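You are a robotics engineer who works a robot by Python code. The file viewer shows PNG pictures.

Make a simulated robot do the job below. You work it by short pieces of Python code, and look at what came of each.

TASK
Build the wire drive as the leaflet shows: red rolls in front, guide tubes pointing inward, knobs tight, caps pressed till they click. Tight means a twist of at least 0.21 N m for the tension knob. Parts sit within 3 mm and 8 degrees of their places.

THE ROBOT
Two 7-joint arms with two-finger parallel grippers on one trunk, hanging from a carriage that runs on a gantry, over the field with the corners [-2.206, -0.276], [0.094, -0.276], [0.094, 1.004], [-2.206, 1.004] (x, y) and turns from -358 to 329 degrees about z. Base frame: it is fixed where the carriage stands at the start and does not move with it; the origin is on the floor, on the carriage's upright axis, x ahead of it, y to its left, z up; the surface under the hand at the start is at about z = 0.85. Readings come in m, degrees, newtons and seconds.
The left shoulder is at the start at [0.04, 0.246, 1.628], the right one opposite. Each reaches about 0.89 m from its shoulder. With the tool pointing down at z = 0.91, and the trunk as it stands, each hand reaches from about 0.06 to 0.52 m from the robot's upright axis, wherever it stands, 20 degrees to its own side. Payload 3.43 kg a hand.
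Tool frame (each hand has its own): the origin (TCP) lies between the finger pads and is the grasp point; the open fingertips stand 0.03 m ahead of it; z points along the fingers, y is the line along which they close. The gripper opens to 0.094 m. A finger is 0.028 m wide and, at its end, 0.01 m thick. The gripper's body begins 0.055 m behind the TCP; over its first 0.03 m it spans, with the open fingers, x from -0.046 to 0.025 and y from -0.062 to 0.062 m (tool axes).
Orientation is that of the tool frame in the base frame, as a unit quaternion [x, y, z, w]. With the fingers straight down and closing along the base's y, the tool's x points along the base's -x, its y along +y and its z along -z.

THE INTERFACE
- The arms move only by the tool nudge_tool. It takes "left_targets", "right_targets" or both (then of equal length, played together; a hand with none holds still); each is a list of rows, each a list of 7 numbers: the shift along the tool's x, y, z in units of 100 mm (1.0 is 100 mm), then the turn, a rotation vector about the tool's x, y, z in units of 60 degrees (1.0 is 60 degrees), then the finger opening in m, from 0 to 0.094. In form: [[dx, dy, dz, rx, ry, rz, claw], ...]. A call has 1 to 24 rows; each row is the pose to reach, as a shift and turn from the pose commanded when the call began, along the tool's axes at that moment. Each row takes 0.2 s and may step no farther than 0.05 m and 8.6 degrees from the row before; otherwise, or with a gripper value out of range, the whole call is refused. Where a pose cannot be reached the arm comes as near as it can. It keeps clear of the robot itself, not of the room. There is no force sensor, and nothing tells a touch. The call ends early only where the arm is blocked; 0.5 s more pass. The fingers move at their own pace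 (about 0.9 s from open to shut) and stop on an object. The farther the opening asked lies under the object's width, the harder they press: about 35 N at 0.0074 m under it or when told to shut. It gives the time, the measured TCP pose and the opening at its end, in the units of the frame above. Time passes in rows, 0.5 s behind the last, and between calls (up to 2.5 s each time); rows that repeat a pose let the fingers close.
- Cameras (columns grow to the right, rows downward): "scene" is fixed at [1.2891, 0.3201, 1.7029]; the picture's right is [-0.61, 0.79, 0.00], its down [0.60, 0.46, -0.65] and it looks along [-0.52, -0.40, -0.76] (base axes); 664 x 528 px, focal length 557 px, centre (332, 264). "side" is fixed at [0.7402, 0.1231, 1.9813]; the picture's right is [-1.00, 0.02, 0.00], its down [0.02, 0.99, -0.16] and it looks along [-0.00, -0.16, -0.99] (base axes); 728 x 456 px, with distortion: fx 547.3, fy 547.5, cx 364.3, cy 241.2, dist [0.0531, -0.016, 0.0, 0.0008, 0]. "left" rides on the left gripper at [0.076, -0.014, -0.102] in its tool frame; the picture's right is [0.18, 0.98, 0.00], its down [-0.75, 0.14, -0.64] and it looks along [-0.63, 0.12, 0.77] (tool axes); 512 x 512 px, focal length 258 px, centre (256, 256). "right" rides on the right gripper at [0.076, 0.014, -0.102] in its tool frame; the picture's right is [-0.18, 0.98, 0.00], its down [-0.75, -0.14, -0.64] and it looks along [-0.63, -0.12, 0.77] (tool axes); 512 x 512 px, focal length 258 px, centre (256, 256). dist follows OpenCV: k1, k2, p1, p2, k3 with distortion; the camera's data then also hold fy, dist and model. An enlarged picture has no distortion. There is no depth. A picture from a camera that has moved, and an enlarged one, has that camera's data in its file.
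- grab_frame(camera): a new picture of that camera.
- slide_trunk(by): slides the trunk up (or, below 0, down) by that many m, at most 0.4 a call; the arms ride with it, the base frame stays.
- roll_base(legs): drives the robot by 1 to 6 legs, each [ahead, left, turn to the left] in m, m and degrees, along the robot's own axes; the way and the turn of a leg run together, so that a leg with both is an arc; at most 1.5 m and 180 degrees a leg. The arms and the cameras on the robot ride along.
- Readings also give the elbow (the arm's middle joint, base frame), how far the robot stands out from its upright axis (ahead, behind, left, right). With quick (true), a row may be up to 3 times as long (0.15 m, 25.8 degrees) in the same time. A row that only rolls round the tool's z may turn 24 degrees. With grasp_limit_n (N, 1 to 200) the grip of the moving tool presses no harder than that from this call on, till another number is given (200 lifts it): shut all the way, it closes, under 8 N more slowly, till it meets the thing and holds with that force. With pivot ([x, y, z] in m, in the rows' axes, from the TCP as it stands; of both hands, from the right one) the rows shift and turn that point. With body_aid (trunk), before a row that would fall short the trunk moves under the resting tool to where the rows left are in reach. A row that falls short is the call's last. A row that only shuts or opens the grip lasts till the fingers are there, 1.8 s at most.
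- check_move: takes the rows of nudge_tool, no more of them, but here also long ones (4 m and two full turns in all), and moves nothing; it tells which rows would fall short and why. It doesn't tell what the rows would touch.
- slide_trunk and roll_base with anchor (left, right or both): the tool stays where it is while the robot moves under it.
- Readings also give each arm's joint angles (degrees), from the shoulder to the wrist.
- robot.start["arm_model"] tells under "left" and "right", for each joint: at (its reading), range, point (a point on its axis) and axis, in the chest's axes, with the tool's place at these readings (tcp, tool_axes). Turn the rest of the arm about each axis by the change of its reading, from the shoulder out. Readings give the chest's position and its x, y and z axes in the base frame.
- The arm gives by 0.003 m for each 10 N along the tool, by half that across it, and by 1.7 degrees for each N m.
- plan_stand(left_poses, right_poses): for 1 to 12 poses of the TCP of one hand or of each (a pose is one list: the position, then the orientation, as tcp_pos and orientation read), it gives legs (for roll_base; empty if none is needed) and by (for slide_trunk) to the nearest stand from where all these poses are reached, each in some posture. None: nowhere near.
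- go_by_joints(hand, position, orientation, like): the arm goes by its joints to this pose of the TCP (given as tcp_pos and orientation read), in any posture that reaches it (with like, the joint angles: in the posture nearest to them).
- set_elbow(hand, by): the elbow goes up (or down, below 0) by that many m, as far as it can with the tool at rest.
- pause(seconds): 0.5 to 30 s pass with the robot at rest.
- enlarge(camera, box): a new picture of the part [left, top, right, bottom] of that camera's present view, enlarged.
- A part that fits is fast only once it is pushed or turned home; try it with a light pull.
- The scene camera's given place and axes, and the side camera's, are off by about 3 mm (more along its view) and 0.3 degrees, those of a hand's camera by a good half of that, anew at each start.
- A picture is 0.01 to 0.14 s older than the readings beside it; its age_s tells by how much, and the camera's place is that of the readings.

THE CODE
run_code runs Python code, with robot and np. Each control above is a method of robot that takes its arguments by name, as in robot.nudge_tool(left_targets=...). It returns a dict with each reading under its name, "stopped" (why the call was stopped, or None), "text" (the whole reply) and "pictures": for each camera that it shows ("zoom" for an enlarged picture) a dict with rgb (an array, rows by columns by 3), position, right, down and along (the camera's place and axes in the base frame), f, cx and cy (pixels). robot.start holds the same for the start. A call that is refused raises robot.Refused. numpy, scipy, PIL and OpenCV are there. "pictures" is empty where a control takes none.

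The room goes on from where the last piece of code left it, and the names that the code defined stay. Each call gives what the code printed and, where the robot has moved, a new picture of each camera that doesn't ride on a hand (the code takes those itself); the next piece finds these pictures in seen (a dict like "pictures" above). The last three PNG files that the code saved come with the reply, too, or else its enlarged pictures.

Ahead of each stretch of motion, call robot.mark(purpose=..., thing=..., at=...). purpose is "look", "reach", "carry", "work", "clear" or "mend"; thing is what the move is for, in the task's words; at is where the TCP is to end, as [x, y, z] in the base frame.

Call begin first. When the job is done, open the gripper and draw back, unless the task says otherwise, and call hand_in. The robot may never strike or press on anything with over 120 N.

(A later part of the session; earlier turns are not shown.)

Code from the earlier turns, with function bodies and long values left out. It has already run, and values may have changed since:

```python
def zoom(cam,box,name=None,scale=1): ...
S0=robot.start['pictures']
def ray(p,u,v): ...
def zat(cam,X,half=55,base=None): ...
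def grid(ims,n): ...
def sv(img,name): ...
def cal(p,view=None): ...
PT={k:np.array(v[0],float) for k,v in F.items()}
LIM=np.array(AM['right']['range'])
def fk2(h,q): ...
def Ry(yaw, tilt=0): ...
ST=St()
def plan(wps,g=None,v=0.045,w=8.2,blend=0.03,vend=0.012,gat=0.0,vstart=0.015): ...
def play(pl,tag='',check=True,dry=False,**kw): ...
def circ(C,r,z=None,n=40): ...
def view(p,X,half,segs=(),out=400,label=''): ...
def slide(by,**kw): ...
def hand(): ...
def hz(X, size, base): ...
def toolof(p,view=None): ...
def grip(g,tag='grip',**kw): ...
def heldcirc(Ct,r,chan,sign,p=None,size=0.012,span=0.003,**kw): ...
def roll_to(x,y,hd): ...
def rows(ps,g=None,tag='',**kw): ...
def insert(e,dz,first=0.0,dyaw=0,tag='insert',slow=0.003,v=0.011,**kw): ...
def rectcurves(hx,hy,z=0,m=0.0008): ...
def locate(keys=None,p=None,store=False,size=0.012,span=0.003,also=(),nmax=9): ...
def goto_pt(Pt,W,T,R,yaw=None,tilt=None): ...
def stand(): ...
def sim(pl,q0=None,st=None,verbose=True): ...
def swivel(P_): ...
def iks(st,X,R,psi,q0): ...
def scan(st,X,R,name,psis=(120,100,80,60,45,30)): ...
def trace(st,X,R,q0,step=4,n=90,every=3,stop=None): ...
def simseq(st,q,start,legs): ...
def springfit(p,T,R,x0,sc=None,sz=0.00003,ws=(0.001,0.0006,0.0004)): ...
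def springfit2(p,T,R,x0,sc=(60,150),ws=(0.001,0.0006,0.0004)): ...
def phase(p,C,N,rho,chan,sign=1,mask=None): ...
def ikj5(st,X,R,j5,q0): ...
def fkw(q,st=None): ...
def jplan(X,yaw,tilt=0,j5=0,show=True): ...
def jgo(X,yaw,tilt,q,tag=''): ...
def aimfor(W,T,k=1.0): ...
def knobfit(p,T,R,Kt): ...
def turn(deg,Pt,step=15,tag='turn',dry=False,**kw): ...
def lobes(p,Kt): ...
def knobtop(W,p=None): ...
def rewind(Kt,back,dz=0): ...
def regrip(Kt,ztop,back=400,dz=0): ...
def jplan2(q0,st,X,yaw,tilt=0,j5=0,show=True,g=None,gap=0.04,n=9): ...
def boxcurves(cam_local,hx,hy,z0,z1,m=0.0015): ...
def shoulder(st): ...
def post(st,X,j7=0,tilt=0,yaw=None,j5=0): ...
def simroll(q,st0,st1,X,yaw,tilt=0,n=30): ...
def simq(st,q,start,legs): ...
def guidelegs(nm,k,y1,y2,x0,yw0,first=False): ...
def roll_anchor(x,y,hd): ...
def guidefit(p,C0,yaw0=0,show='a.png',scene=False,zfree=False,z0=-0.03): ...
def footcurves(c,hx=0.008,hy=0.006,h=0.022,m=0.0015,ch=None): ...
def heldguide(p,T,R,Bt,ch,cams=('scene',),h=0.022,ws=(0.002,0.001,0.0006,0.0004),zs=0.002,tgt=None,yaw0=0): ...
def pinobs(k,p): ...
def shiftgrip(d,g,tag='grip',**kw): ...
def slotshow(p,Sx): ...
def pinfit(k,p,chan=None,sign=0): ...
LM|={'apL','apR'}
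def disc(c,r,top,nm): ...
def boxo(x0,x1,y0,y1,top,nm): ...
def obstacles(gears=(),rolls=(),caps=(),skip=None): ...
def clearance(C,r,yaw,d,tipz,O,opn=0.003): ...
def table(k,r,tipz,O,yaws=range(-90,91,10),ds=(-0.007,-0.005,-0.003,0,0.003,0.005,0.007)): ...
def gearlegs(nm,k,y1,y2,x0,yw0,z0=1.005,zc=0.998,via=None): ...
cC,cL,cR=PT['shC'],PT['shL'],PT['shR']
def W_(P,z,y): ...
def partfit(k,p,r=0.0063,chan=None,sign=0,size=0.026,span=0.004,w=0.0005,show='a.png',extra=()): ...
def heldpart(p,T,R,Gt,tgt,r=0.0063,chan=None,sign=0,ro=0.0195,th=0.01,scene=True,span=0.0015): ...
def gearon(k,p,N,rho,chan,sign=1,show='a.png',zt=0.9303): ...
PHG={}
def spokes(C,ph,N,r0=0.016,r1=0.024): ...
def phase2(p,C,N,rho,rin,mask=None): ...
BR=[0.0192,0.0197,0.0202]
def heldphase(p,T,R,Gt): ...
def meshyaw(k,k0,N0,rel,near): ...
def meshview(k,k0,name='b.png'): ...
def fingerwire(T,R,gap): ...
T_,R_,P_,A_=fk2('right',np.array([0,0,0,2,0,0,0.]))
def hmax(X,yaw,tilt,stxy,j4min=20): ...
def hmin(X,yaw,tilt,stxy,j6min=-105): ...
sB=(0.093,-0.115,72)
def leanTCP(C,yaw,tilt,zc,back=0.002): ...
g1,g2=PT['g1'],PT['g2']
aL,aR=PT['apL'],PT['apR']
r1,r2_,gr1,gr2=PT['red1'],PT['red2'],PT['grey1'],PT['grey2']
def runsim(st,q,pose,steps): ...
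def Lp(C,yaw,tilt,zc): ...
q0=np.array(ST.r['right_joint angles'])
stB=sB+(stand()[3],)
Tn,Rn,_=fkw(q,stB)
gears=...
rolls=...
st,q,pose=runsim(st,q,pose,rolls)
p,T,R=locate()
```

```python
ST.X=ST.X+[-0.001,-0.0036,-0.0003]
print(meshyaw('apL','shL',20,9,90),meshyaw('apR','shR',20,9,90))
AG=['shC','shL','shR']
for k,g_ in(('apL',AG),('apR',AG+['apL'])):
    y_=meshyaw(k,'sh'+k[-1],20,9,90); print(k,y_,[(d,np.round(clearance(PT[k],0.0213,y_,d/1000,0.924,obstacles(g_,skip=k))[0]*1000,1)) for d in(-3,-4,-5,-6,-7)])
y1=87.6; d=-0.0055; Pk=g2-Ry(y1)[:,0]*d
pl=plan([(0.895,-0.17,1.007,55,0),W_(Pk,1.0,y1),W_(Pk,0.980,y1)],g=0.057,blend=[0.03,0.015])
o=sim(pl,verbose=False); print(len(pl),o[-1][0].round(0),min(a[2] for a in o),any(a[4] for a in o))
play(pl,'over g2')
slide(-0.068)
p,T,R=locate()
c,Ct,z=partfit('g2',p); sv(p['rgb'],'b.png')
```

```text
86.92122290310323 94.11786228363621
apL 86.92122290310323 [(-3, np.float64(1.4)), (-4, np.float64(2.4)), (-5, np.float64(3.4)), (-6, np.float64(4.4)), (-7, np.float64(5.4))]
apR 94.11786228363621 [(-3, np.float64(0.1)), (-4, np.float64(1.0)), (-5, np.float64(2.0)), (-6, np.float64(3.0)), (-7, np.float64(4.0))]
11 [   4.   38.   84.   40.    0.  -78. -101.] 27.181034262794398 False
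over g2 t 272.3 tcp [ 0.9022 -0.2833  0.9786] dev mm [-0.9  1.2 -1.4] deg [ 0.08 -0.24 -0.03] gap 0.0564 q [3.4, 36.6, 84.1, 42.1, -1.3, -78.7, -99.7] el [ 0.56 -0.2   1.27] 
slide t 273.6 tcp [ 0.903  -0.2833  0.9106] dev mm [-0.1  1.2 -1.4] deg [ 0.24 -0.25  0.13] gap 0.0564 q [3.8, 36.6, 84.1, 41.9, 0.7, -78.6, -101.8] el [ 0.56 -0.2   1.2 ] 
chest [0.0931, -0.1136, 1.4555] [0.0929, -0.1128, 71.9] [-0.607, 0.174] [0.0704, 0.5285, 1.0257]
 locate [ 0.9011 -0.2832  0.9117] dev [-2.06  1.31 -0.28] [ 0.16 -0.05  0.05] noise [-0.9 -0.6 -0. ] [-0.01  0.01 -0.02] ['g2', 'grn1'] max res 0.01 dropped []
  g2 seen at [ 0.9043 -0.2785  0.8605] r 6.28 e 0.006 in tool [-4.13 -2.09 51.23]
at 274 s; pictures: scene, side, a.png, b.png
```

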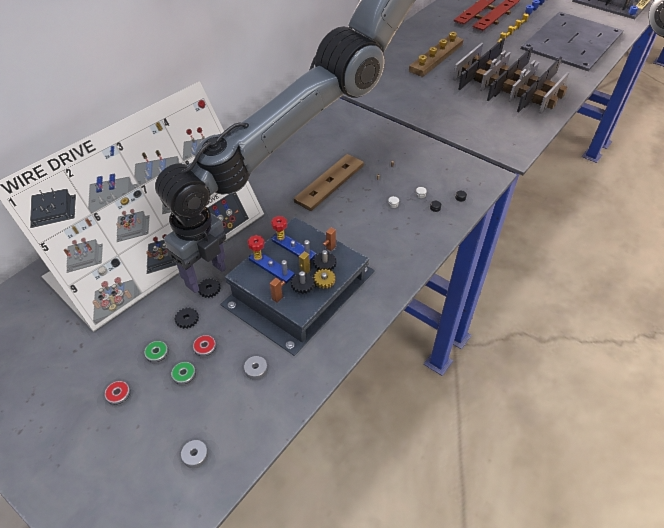

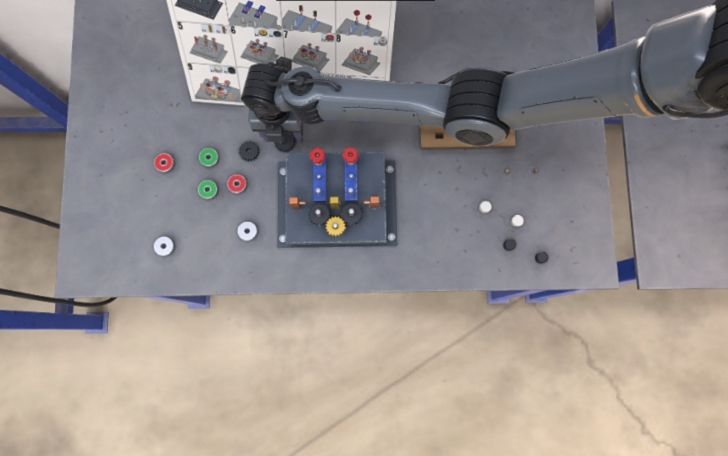

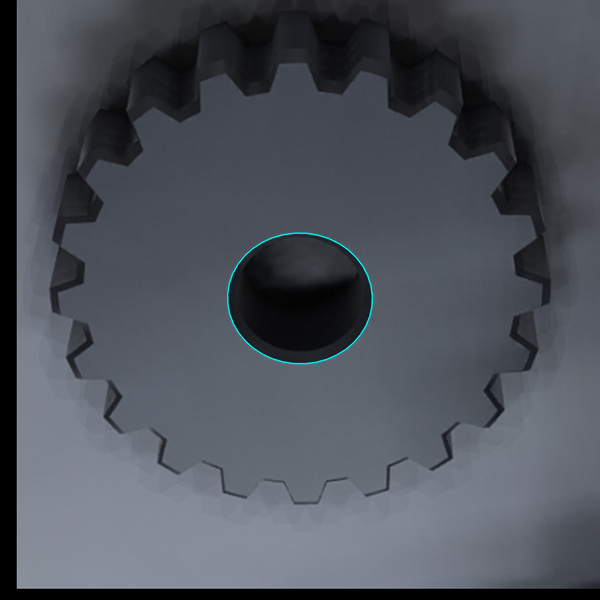

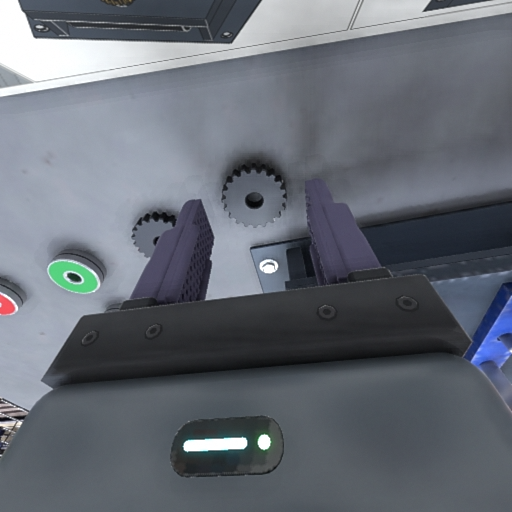

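```python
play(plan([(ST.X[0]+0.0014,ST.X[1]-0.0014,0.8838,y1,0)]),'at g2')
p,T,R=locate(keys=['g2','grn1'])
c,Ct,z=partfit('g2',p); print(R.T@(g2-T)*1000)
```

```text
at g2 t 274.6 tcp [ 0.9028 -0.2843  0.883 ] dev mm [-1.7  1.6 -0.8] deg [ 0.24 -0.25  0.13] gap 0.0564 q [4.3, 41.2, 83.9, 29.5, 0.2, -70.8, -101.4] el [ 0.58 -0.21  1.22] 
 locate [ 0.9025 -0.2846  0.8837] dev [-2.    1.37 -0.09] [ 0.18 -0.01  0.06] noise [-0.3 -0.2 -0.6] [-0.   -0.01  0.03] ['g2', 'grn1'] max res 0.02 dropped []
  g2 seen at [ 0.9038 -0.2785  0.8605] r 6.3 e 0.005 in tool [-5.9  -0.67 23.85]
[-5.4823 -0.6009 23.21  ]
at 275 s; pictures: scene, side, a.png
```

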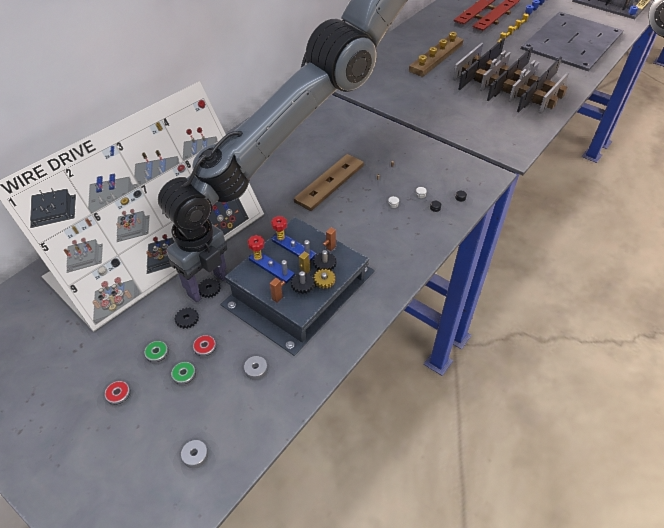

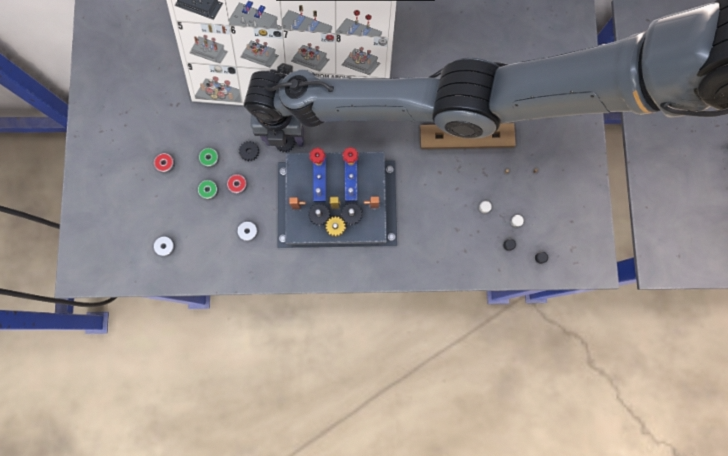

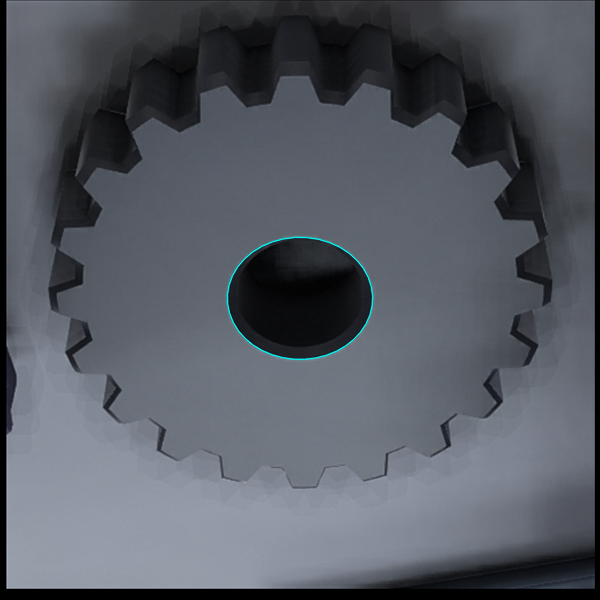

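```python
grip(0.037)
LM.discard('g2')
p=hand(); o=heldcirc(np.array([-0.0055,0,0.0233]),0.0063,None,0,p,span=0.002,w=0.0005); Gt=o[0]; print(Gt*1000,o[1])
T,R=toolof(p); ph,yw,z,W=heldphase(p,T,R,Gt); rel_=(ph-yw)%18; y2=meshyaw('apL','shL',20,rel_,90); print(ph,yw,rel_,y2, clearance(aL,0.0213,y2,Gt[0],0.924,obstacles(AG,skip='apL')))
E=aL-Ry(y2)@np.r_[Gt[:2],0]
robot.mark(purpose='carry',thing='third black gear',at=[float(E[0]),float(E[1]),0.955])
pl=plan([W_(ST.X,0.965,y1),(0.897,-0.215,1.01,y2,0),W_(E,1.009,y2),W_(E,0.997,y2)],blend=[0.03,0.025,0.01],vstart=0.01)
o=sim(pl,verbose=False); print(len(pl),o[-1][0].round(0),min(a[2] for a in o),any(a[4] for a in o))
assert not any(a[4] for a in o) and min(a[2] for a in o)>5
play(pl,'over apL')
LM.discard('apL'); LM.discard('shC')
p,T,R=locate()
Gt2,Bm=heldpart(p,T,R,Gt,aL,ro=0.0215)
```

```text
grip t 275.3 tcp [ 0.9028 -0.2843  0.8831] dev mm [-1.7  1.6 -0.7] deg [ 0.24 -0.25  0.13] gap 0.0398 q [4.3, 41.2, 83.9, 29.6, 0.2, -70.9, -101.4] el [ 0.58 -0.21  1.22] 
[-5.5735 -0.0163 23.3   ] 0.006274639726133078
6.246661057429871 87.63203143066943 8.614629626760447 87.30659327634278 (np.float64(0.004223718575084446), 'guideC')
8 [   4.   16.   70.   86.    6. -103.  -91.] 11.026542461878634 False
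over apL t 277.4 tcp [ 0.8232 -0.1517  0.997 ] dev mm [-1.1  1.   0. ] deg [ 0.24 -0.25  0.42] gap 0.0398 q [4.9, 15.3, 70.6, 86.7, 2.3, -102.7, -89.4] el [ 0.47 -0.15  1.14] 
 locate [ 0.8225 -0.1513  0.9971] dev [-1.77  1.43  0.13] [ 0.17 -0.03  0.33] noise [-0.5 -0.8 -0.8] [-0.02  0.06  0.01] ['shL', 'knobL', 'pinL', 'apR', 'knobR', 'pinR', 'grey2', 'red2', 'g1'] max res 0.11 dropped []
 in tool [-5.54 -0.03 23.3 ] r 6.27 bottom [ 0.8228 -0.1456  0.9638] to target [-1.78  1.49 11.52]
at 277 s; pictures: scene, side, a.png
```

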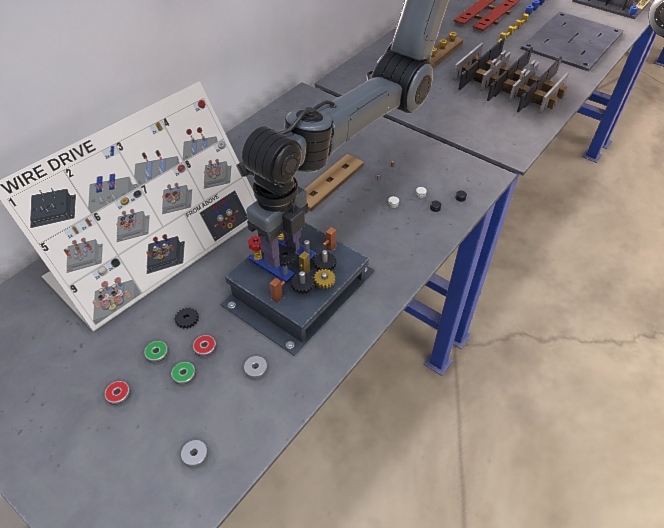

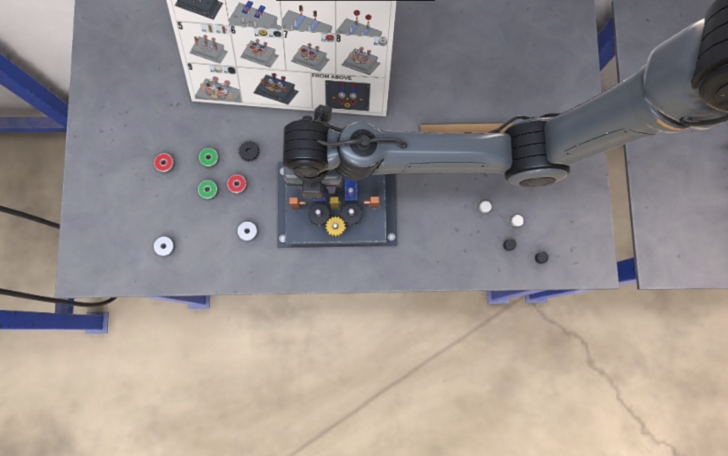

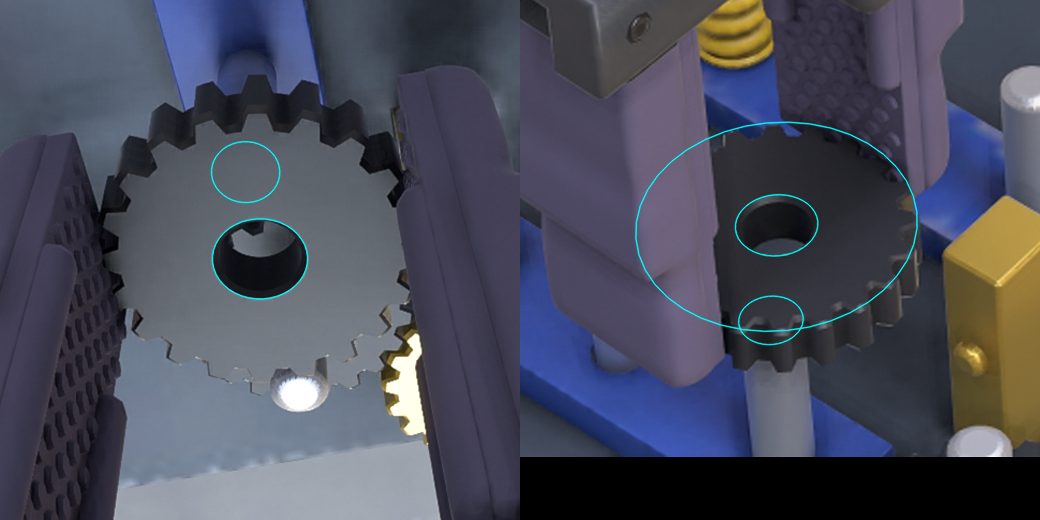

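```python
ST.X=ST.X+[-0.0014,0.0011,0]
insert([0.0016,-0.0013],0.0308,first=0.004,slow=0.004,v=0.008)
p,T,R=locate(); W=T+R@Gt; print((W-aL)*1000,W[2]-0.9403)
M=(aL+cL)/2; M[2]=0.934
sv(np.hstack([view(cal(zat('scene',M,half=24)),M,0.035,[],520),view(cal(hz(M,0.04,p),p['view']),M,0.04,[],520)]),'b.png')
```

```text
insert t 279.0 tcp [ 0.8241 -0.154   0.9646] dev mm [-0.4 -1.1 -1.6] deg [ 0.24 -0.25  0.42] gap 0.0398 q [5.0, 14.9, 71.1, 82.1, 1.9, -97.7, -89.4] el [ 0.46 -0.15  1.14] 
 locate [ 0.8237 -0.1529  0.9652] dev [-0.75 -0.02 -0.96] [ 0.21 -0.08  0.35] noise [-0.9  0.6  0. ] [ 0.03  0.02 -0.01] ['pinL', 'knobL', 'apR', 'pinR', 'knobR', 'grey2', 'red2'] max res 0.08 dropped [('grey1', np.float64(0.47))]
[ -0.5547  -0.1366 -10.3718] 0.0016581338221814956
at 279 s; pictures: scene, side, b.png
```

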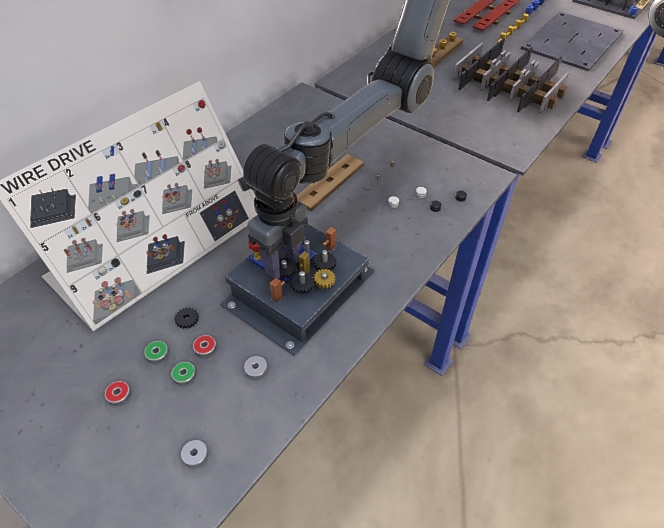

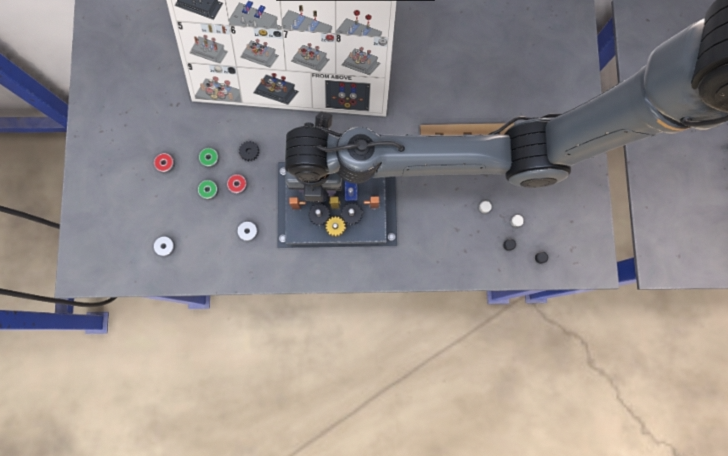

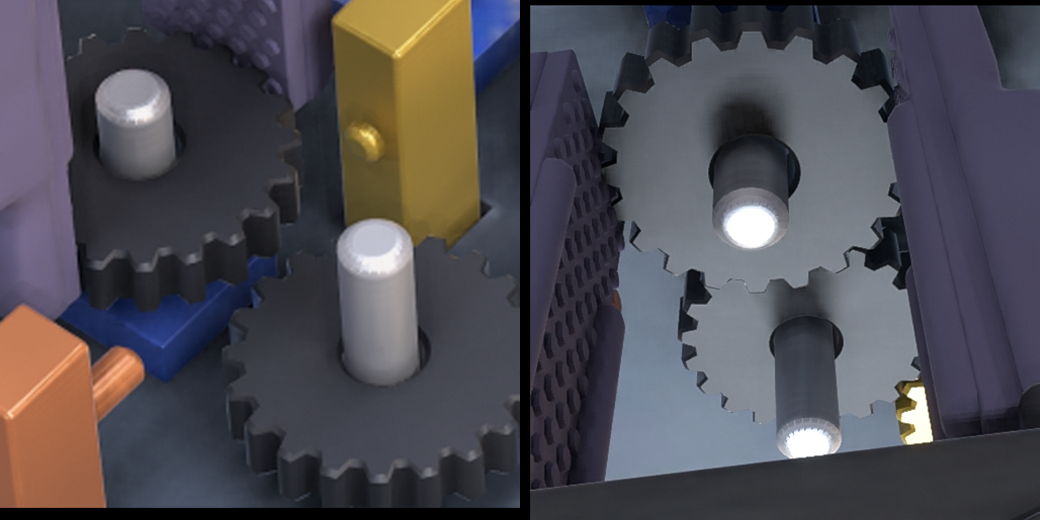

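```python
rows([(0.0004,0,-0.005),(0.0004,0,-0.0105)],tag='mesh')
p,T,R=locate(); W=T+R@Gt; print(W[2]-0.9303)
assert W[2]-0.9303<0.003
robot.mark(purpose='clear',thing='third black gear',at=[float(ST.X[0]),float(ST.X[1]),1.005])
grip(0.048)
p,T,R=locate()
C=np.r_[aL[:2],0.9303]; z=cal(hz(C,0.028,p),p['view']); ph=phase2(z,C,20,BR,0.0168); PHG['apL']=ph[0]; print(ph)
zs=cal(zat('scene',C,half=22))
sv(np.hstack([view(z,C,0.028,spokes(C,ph[0],20)+[circ(C,0.0063),circ(C,0.0212)],520),view(zs,C,0.03,[circ(C,0.0212),circ(C,0.0063)],520)]),'b.png')
y1=92.3; d=-0.0068; Pk=g1-Ry(y1)[:,0]*d
robot.mark(purpose='reach',thing='fourth black gear',at=[float(Pk[0]),float(Pk[1]),0.8836])
pl=plan([W_(ST.X,1.008,ST.yaw),(0.9,-0.2,1.025,90,0),W_(Pk,1.042,y1)],g=0.057,gat=0.5,blend=[0.012,0.03])
o=sim(pl,verbose=False); print(len(pl),o[-1][0].round(0),min(a[2] for a in o),any(a[4] for a in o)); print([a[0][:3].round(3).tolist() for a in pl[:4]])
play(pl,'over g1')
slide(-0.13)
p,T,R=locate()
c,Ct,z=partfit('g1',p)
```

```text
mesh t 279.8 tcp [ 0.8241 -0.152   0.9527] dev mm [-0.8  0.9 -3. ] deg [ 0.24 -0.25  0.42] gap 0.0398 q [5.0, 14.8, 71.2, 80.5, 1.8, -96.0, -89.4] el [ 0.47 -0.15  1.14] 
 locate [ 0.8237 -0.1529  0.9545] dev [-1.17 -0.01 -1.25] [ 0.14 -0.12  0.37] noise [-1.1  0.6  0.3] [-0.03  0.09 -0.09] ['pinL', 'knobL', 'apR', 'pinR', 'knobR', 'grey2'] max res 0.07 dropped []
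0.0008691706246357622
grip t 280.6 tcp [ 0.8241 -0.152   0.9527] dev mm [-0.8  0.9 -3. ] deg [ 0.24 -0.25  0.42] gap 0.048 q [5.0, 14.8, 71.2, 80.5, 1.8, -96.0, -89.4] el [ 0.47 -0.15  1.14] 
 locate [ 0.8237 -0.1529  0.9544] dev [-1.19 -0.03 -1.26] [ 0.14 -0.13  0.37] noise [-1.1  0.6  0.4] [-0.03  0.09 -0.08] ['pinL', 'knobL', 'apR', 'pinR', 'knobR', 'grey2'] max res 0.07 dropped []
(np.float64(6.359029610878858), np.float64(0.8012018150982788))
7 [  10.   53.   78.   34.   -3.  -88. -100.] 11.31490889292283 False
[[0.825, -0.153, 0.98], [0.84, -0.162, 1.011], [0.877, -0.185, 1.02], [0.912, -0.211, 1.028]]
over g1 t 282.5 tcp [ 0.9791 -0.2669  1.0407] dev mm [-0.   0.2 -1.3] deg [ 0.08 -0.08  0.38] gap 0.0571 q [9.4, 52.2, 78.1, 35.4, -5.1, -88.0, -98.4] el [ 0.62 -0.21  1.27] 
slide t 284.6 tcp [ 0.9797 -0.2653  0.9115] dev mm [ 0.6  1.8 -0.5] deg [ 0.   -0.16  0.38] gap 0.0571 q [10.1, 51.7, 77.2, 36.1, 0.1, -88.2, -103.0] el [ 0.62 -0.2   1.14] 
chest [0.0928, -0.1141, 1.3241] [0.0929, -0.1127, 71.9] [-0.477, 0.304] [0.0712, 0.5265, 0.8958]
 locate [ 0.9779 -0.2662  0.9124] dev [-1.22  0.83  0.41] [ 0.02 -0.2   0.35] noise [-1.3 -0.4  0. ] [-0.   -0.01  0.03] ['g1', 'red1'] max res 0.02 dropped []
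  g1 seen at [ 0.9802 -0.2598  0.8605] r 6.27 e 0.006 in tool [-5.89 -1.04 51.87]
at 285 s; pictures: scene, side, b.png, a.png
```

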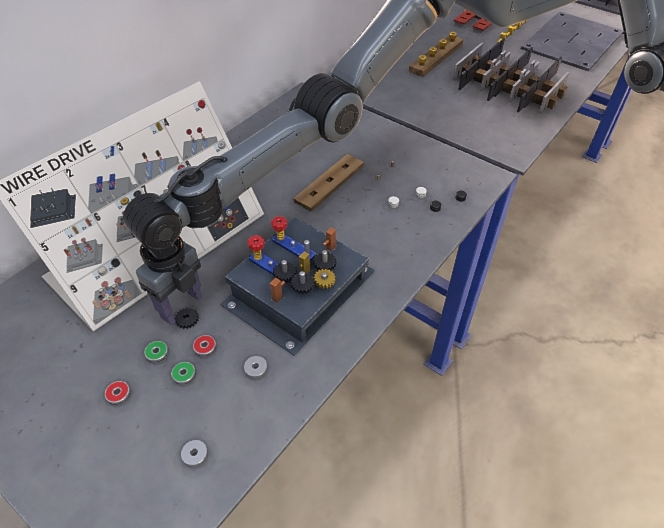

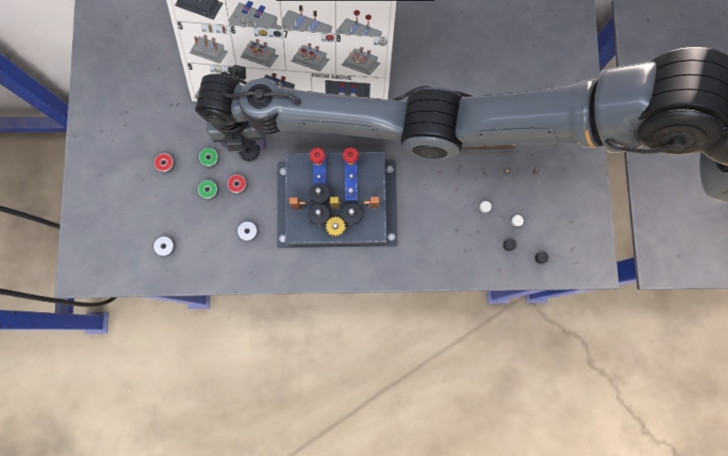

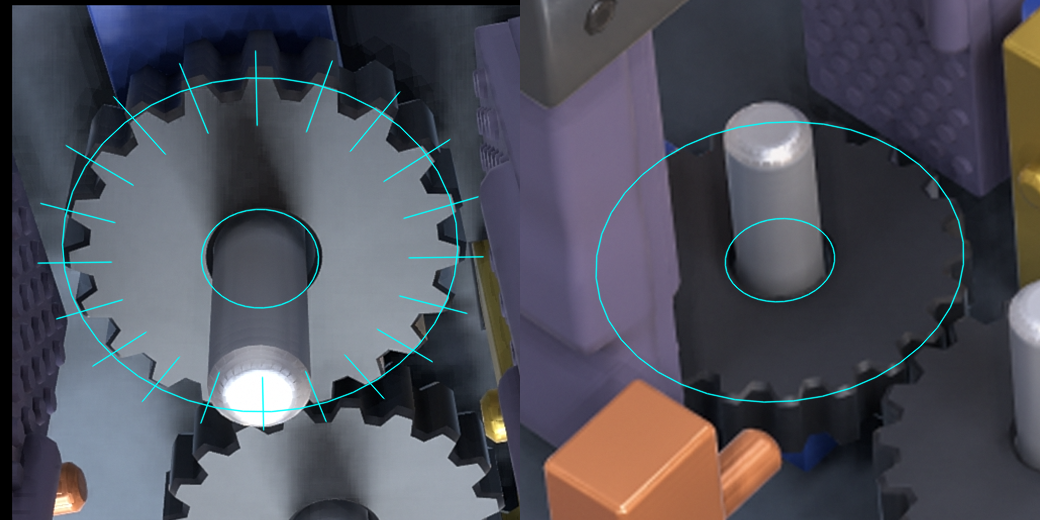

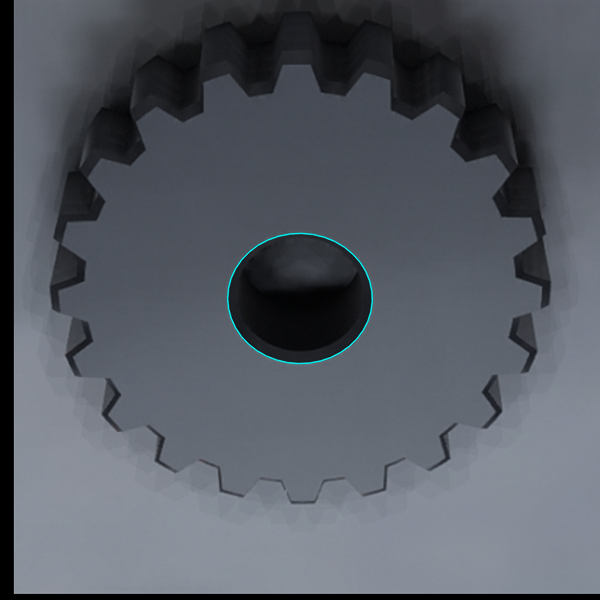

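```python
o_,d_=ray(S0['scene'],503,27)
for xy in((0.093,-0.113),(0.15,-0.07),(0.19,-0.04)):
    t=(np.array(xy)-o_[:2])@d_[:2]/(d_[:2]@d_[:2]); print(o_+d_*t)
play(plan([(ST.X[0]+0.0009,ST.X[1]-0.0006,0.8836,y1-0.2,0)]),'at g1')
p,T,R=locate(keys=['g1','red1'])
c,Ct,z=partfit('g1',p); Gt=R.T@(g1-T); print(Gt*1000)
assert abs(Gt[1])<0.002 and -0.0082<Gt[0]<-0.005 and 0.0215<Gt[2]<0.025
grip(0.037)
LM.discard('g1')
p=hand(); o=heldcirc(Gt*[1,0,1],0.0063,None,0,p,span=0.002,w=0.0005); Gt=o[0]; print(Gt*1000,o[1])
T,R=toolof(p); ph,yw,z,W=heldphase(p,T,R,Gt); rel_=(ph-yw)%18; y2=meshyaw('apR','shR',20,rel_,90)-0.35; print(ph,yw,rel_,y2, clearance(aR,0.0213,y2,Gt[0],0.924,obstacles(AG+['apL'],skip='apR')))
E=aR-Ry(y2)@np.r_[Gt[:2],0]
robot.mark(purpose='carry',thing='fourth black gear',at=[float(E[0]),float(E[1]),0.955])
slide(0.148)
pl=plan([(0.86,-0.18,1.022,y2,0),W_(E,1.012,y2),W_(E,0.997,y2)],blend=[0.03,0.012])
o=sim(pl,verbose=False); print(len(pl),o[-1][0].round(0),min(a[2] for a in o),any(a[4] for a in o))
assert not any(a[4] for a in o) and min(a[2] for a in o)>5
play(pl,'over apR')
LM.discard('apR'); LM.add('apL')
p,T,R=locate()
Gt2,Bm=heldpart(p,T,R,Gt,aR,ro=0.0215)
```

```text
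[ 0.0961 -0.1213  1.107 ]
[ 0.1602 -0.0976  1.139 ]
[ 0.2051 -0.0809  1.1615]
at g1 t 285.5 tcp [ 0.9795 -0.269   0.8836] dev mm [-0.5 -1.3  0. ] deg [-0.08 -0.24  0.01] gap 0.0571 q [11.1, 54.6, 76.5, 26.0, -0.1, -81.3, -102.3] el [ 0.63 -0.21  1.16] 
 locate [ 0.9787 -0.2673  0.8835] dev [-1.29  0.34 -0.07] [ 0.06 -0.19 -0.06] noise [-1.4  0.7 -0.9] [-0.    0.04 -0.02] ['g1', 'red1'] max res 0.02 dropped []
  g1 seen at [ 0.9804 -0.2604  0.8605] r 6.29 e 0.006 in tool [-7.59 -0.4  23.95]
[-7.0262 -0.2872 23.037 ]
grip t 286.3 tcp [ 0.9796 -0.2689  0.8837] dev mm [-0.4 -1.2  0.1] deg [-0.08 -0.24  0.01] gap 0.0401 q [11.1, 54.7, 76.5, 26.0, -0.1, -81.2, -102.4] el [ 0.63 -0.21  1.16] 
[-6.7414  0.0461 23.037 ] 0.0062436598593783085
10.813822773792527 92.06141399218846 8.75240878160406 94.01545350203216 (np.float64(0.003837156221140024), 'guideC')
slide t 288.6 tcp [ 0.9785 -0.2671  1.0298] dev mm [-1.5  0.6 -1.8] deg [-0.08 -0.24  0.01] gap 0.0401 q [10.9, 54.3, 76.6, 26.6, -0.4, -81.4, -102.1] el [ 0.63 -0.2   1.3 ] 
chest [0.0938, -0.1137, 1.4719] [0.0928, -0.1128, 71.9] [-0.625, 0.156] [0.0691, 0.528, 1.0404]
8 [   1.    5.   71.   97.    3. -103.  -96.] 10.185947454755748 False
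over apR t 290.6 tcp [ 0.761  -0.1536  0.9959] dev mm [-1.1 -0.4 -1.1] deg [ 0.01 -0.16  0.44] gap 0.0401 q [1.6, 4.8, 72.3, 97.4, -0.4, -102.4, -94.5] el [ 0.4  -0.15  1.14] 
 locate [ 0.7609 -0.1542  0.9962] dev [-1.25 -0.98 -0.78] [-0.01 -0.19  0.36] noise [-1.1 -0.9 -0.8] [-0.01 -0.    0.06] ['shR', 'knobR', 'pinR', 'apL', 'knobL', 'pinL', 'grey2'] max res 0.08 dropped []
 in tool [-6.69  0.05 23.04] r 6.24 bottom [ 0.7604 -0.1475  0.9632] to target [-1.18 -1.04 10.82]
at 291 s; pictures: scene, side, a.png
```

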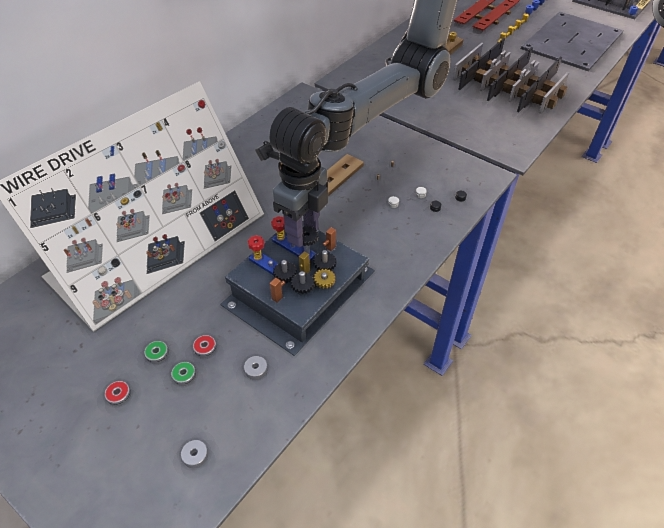

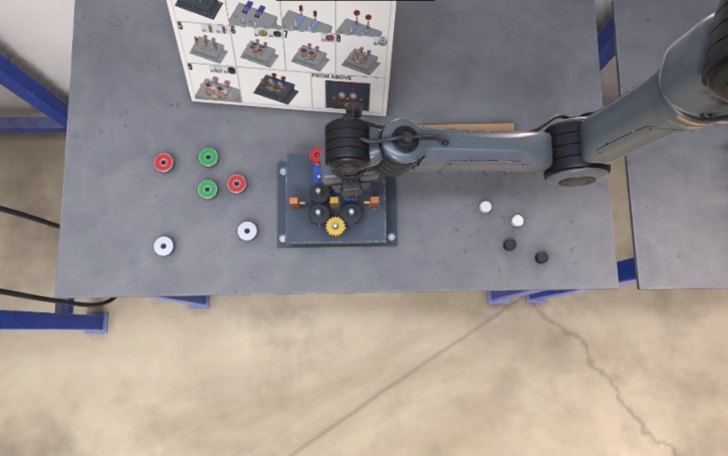

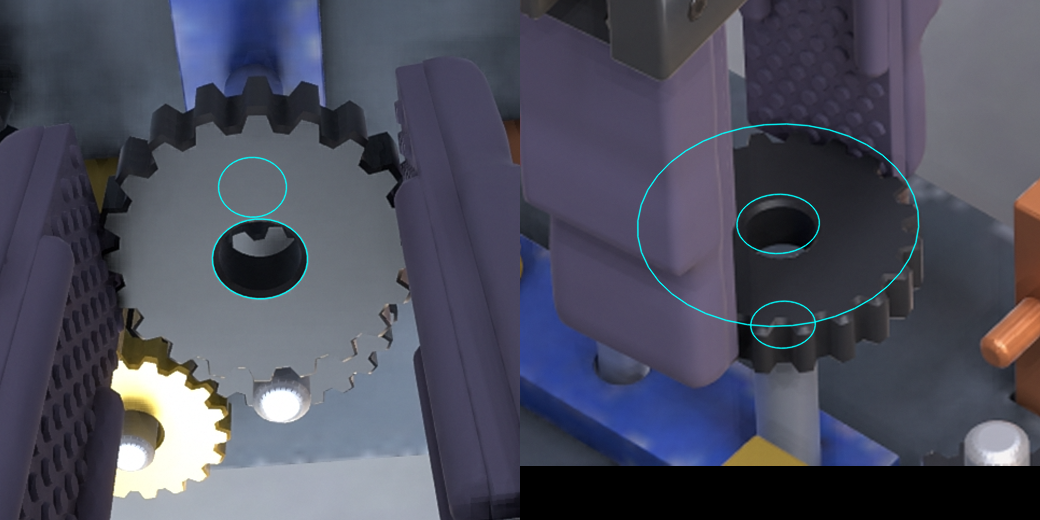

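```python
insert([0.001,0.0005],0.0302,first=0.004,slow=0.004,v=0.008)
p,T,R=locate(); W=T+R@Gt; print((W-aR)*1000,W[2]-0.9403)
M=(aR+cR)/2; M[2]=0.934
sv(np.hstack([view(cal(zat('scene',M,half=24)),M,0.035,[],520),view(cal(hz(M,0.04,p),p['view']),M,0.04,[],520)]),'b.png')
```

```text
insert t 292.3 tcp [ 0.763  -0.1544  0.9641] dev mm [-0.1 -1.7 -2.7] deg [ 0.01 -0.16  0.44] gap 0.0401 q [1.5, 4.5, 72.2, 93.1, -0.6, -97.6, -94.2] el [ 0.4  -0.15  1.14] 
 locate [ 0.7616 -0.1534  0.9662] dev [-1.55 -0.69 -0.63] [ 0.01 -0.2   0.33] noise [-1.  -1.4  0.3] [-0.06 -0.01  0.03] ['pinR', 'knobR', 'apL', 'pinL', 'knobL', 'grey2'] max res 0.08 dropped []
[-0.5072 -0.1841 -9.2343] 0.002828861160990681
at 292 s; pictures: scene, side, b.png
```

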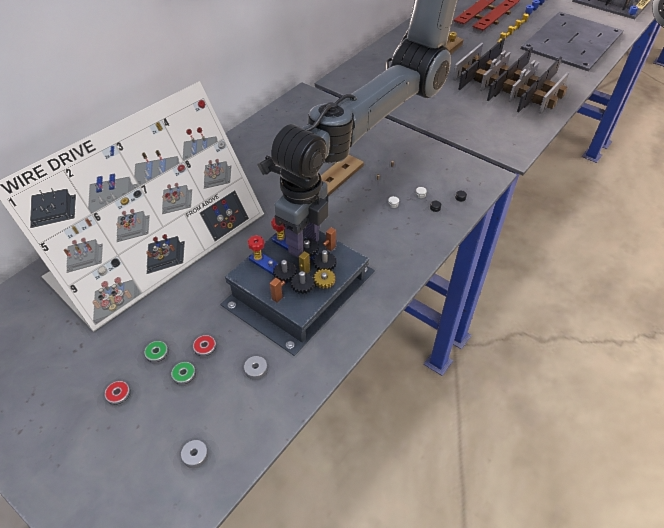

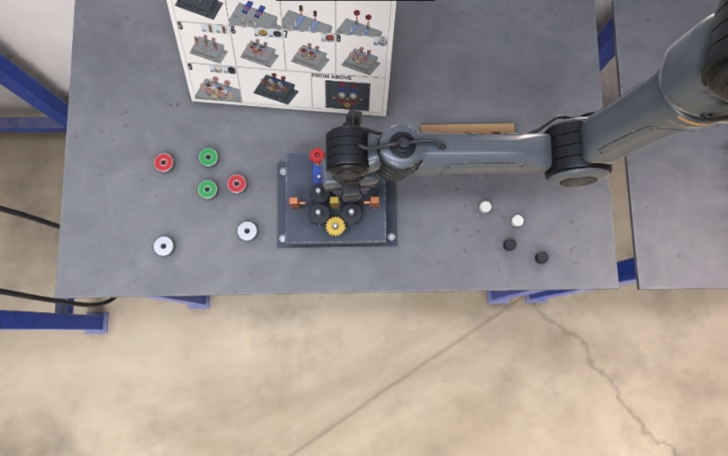

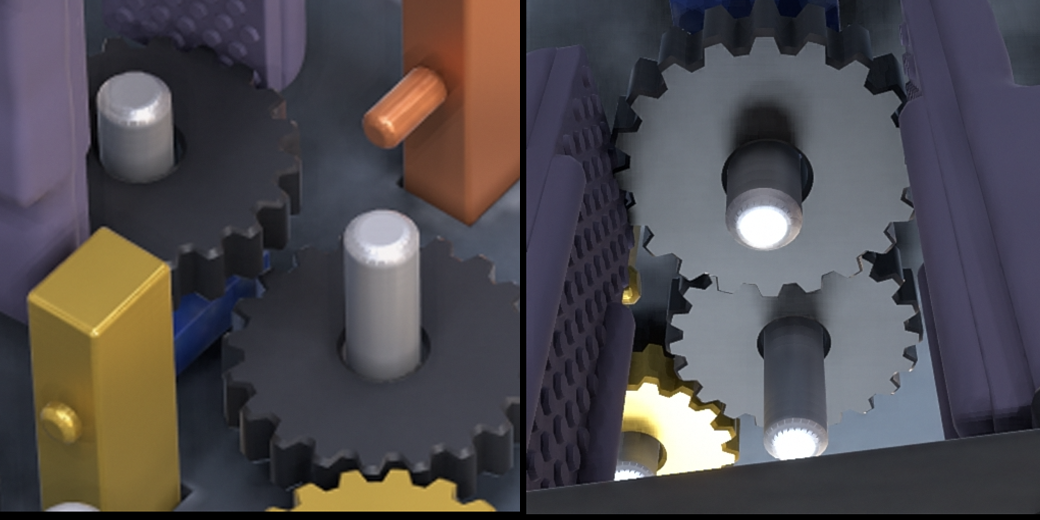

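```python
rows([(0.0005,0,-0.0055),(0.0005,0,-0.0116)],tag='mesh')
p,T,R=locate(); W=T+R@Gt; print(W[2]-0.9303)
assert W[2]-0.9303<0.003
robot.mark(purpose='clear',thing='fourth black gear',at=[float(ST.X[0]),float(ST.X[1]),1.005])
grip(0.048)
p,T,R=locate()
C=np.r_[aR[:2],0.9303]; z=cal(hz(C,0.028,p),p['view']); ph=phase2(z,C,20,BR,0.0168); PHG['apR']=ph[0]; print(ph)
zs=cal(zat('scene',C,half=22))
sv(np.hstack([view(z,C,0.028,spokes(C,ph[0],20)+[circ(C,0.0063),circ(C,0.0212)],520),view(zs,C,0.03,[circ(C,0.0212),circ(C,0.0063)],520)]),'b.png')
sv(grid([view(cal(zat('scene',PT[k],half=22)),PT[k]-[0,0,0.004],0.028,[],330,k) for k in('red1','red2','grey1','grey2')],4),'a.png')
z=zoom('scene',[145,175,215,231]); z2=zoom('scene',[188,148,258,204]); sv(np.hstack([z['rgb'],z2['rgb']]),'c.png')
```

```text
mesh t 293.1 tcp [ 0.7616 -0.153   0.9542] dev mm [-2.  -0.3 -1. ] deg [ 0.01 -0.16  0.44] gap 0.0401 q [1.5, 4.4, 72.3, 91.3, -0.7, -95.8, -94.1] el [ 0.4  -0.15  1.14] 
 locate [ 0.7616 -0.1533  0.9546] dev [-2.01 -0.63 -0.62] [-0.04 -0.23  0.35] noise [-1.9 -0.4  0.6] [-0.01 -0.03 -0.  ] ['pinR', 'apL', 'knobR', 'pinL', 'knobL', 'grey2'] max res 0.09 dropped []
0.001241653922871122
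grip t 293.9 tcp [ 0.7616 -0.153   0.9541] dev mm [-2.  -0.3 -1.1] deg [ 0.01 -0.16  0.44] gap 0.048 q [1.5, 4.4, 72.3, 91.3, -0.7, -95.8, -94.1] el [ 0.4  -0.15  1.14] 
 locate [ 0.7616 -0.1533  0.9545] dev [-2.02 -0.65 -0.73] [-0.04 -0.23  0.35] noise [-1.8 -0.4  0.6] [-0.   -0.03 -0.  ] ['pinR', 'knobR', 'pinL', 'knobL', 'grey2'] max res 0.09 dropped []
(np.float64(12.871932318981049), np.float64(0.7624482488189855))
at 294 s; pictures: scene, side, b.png, a.png, c.png
```

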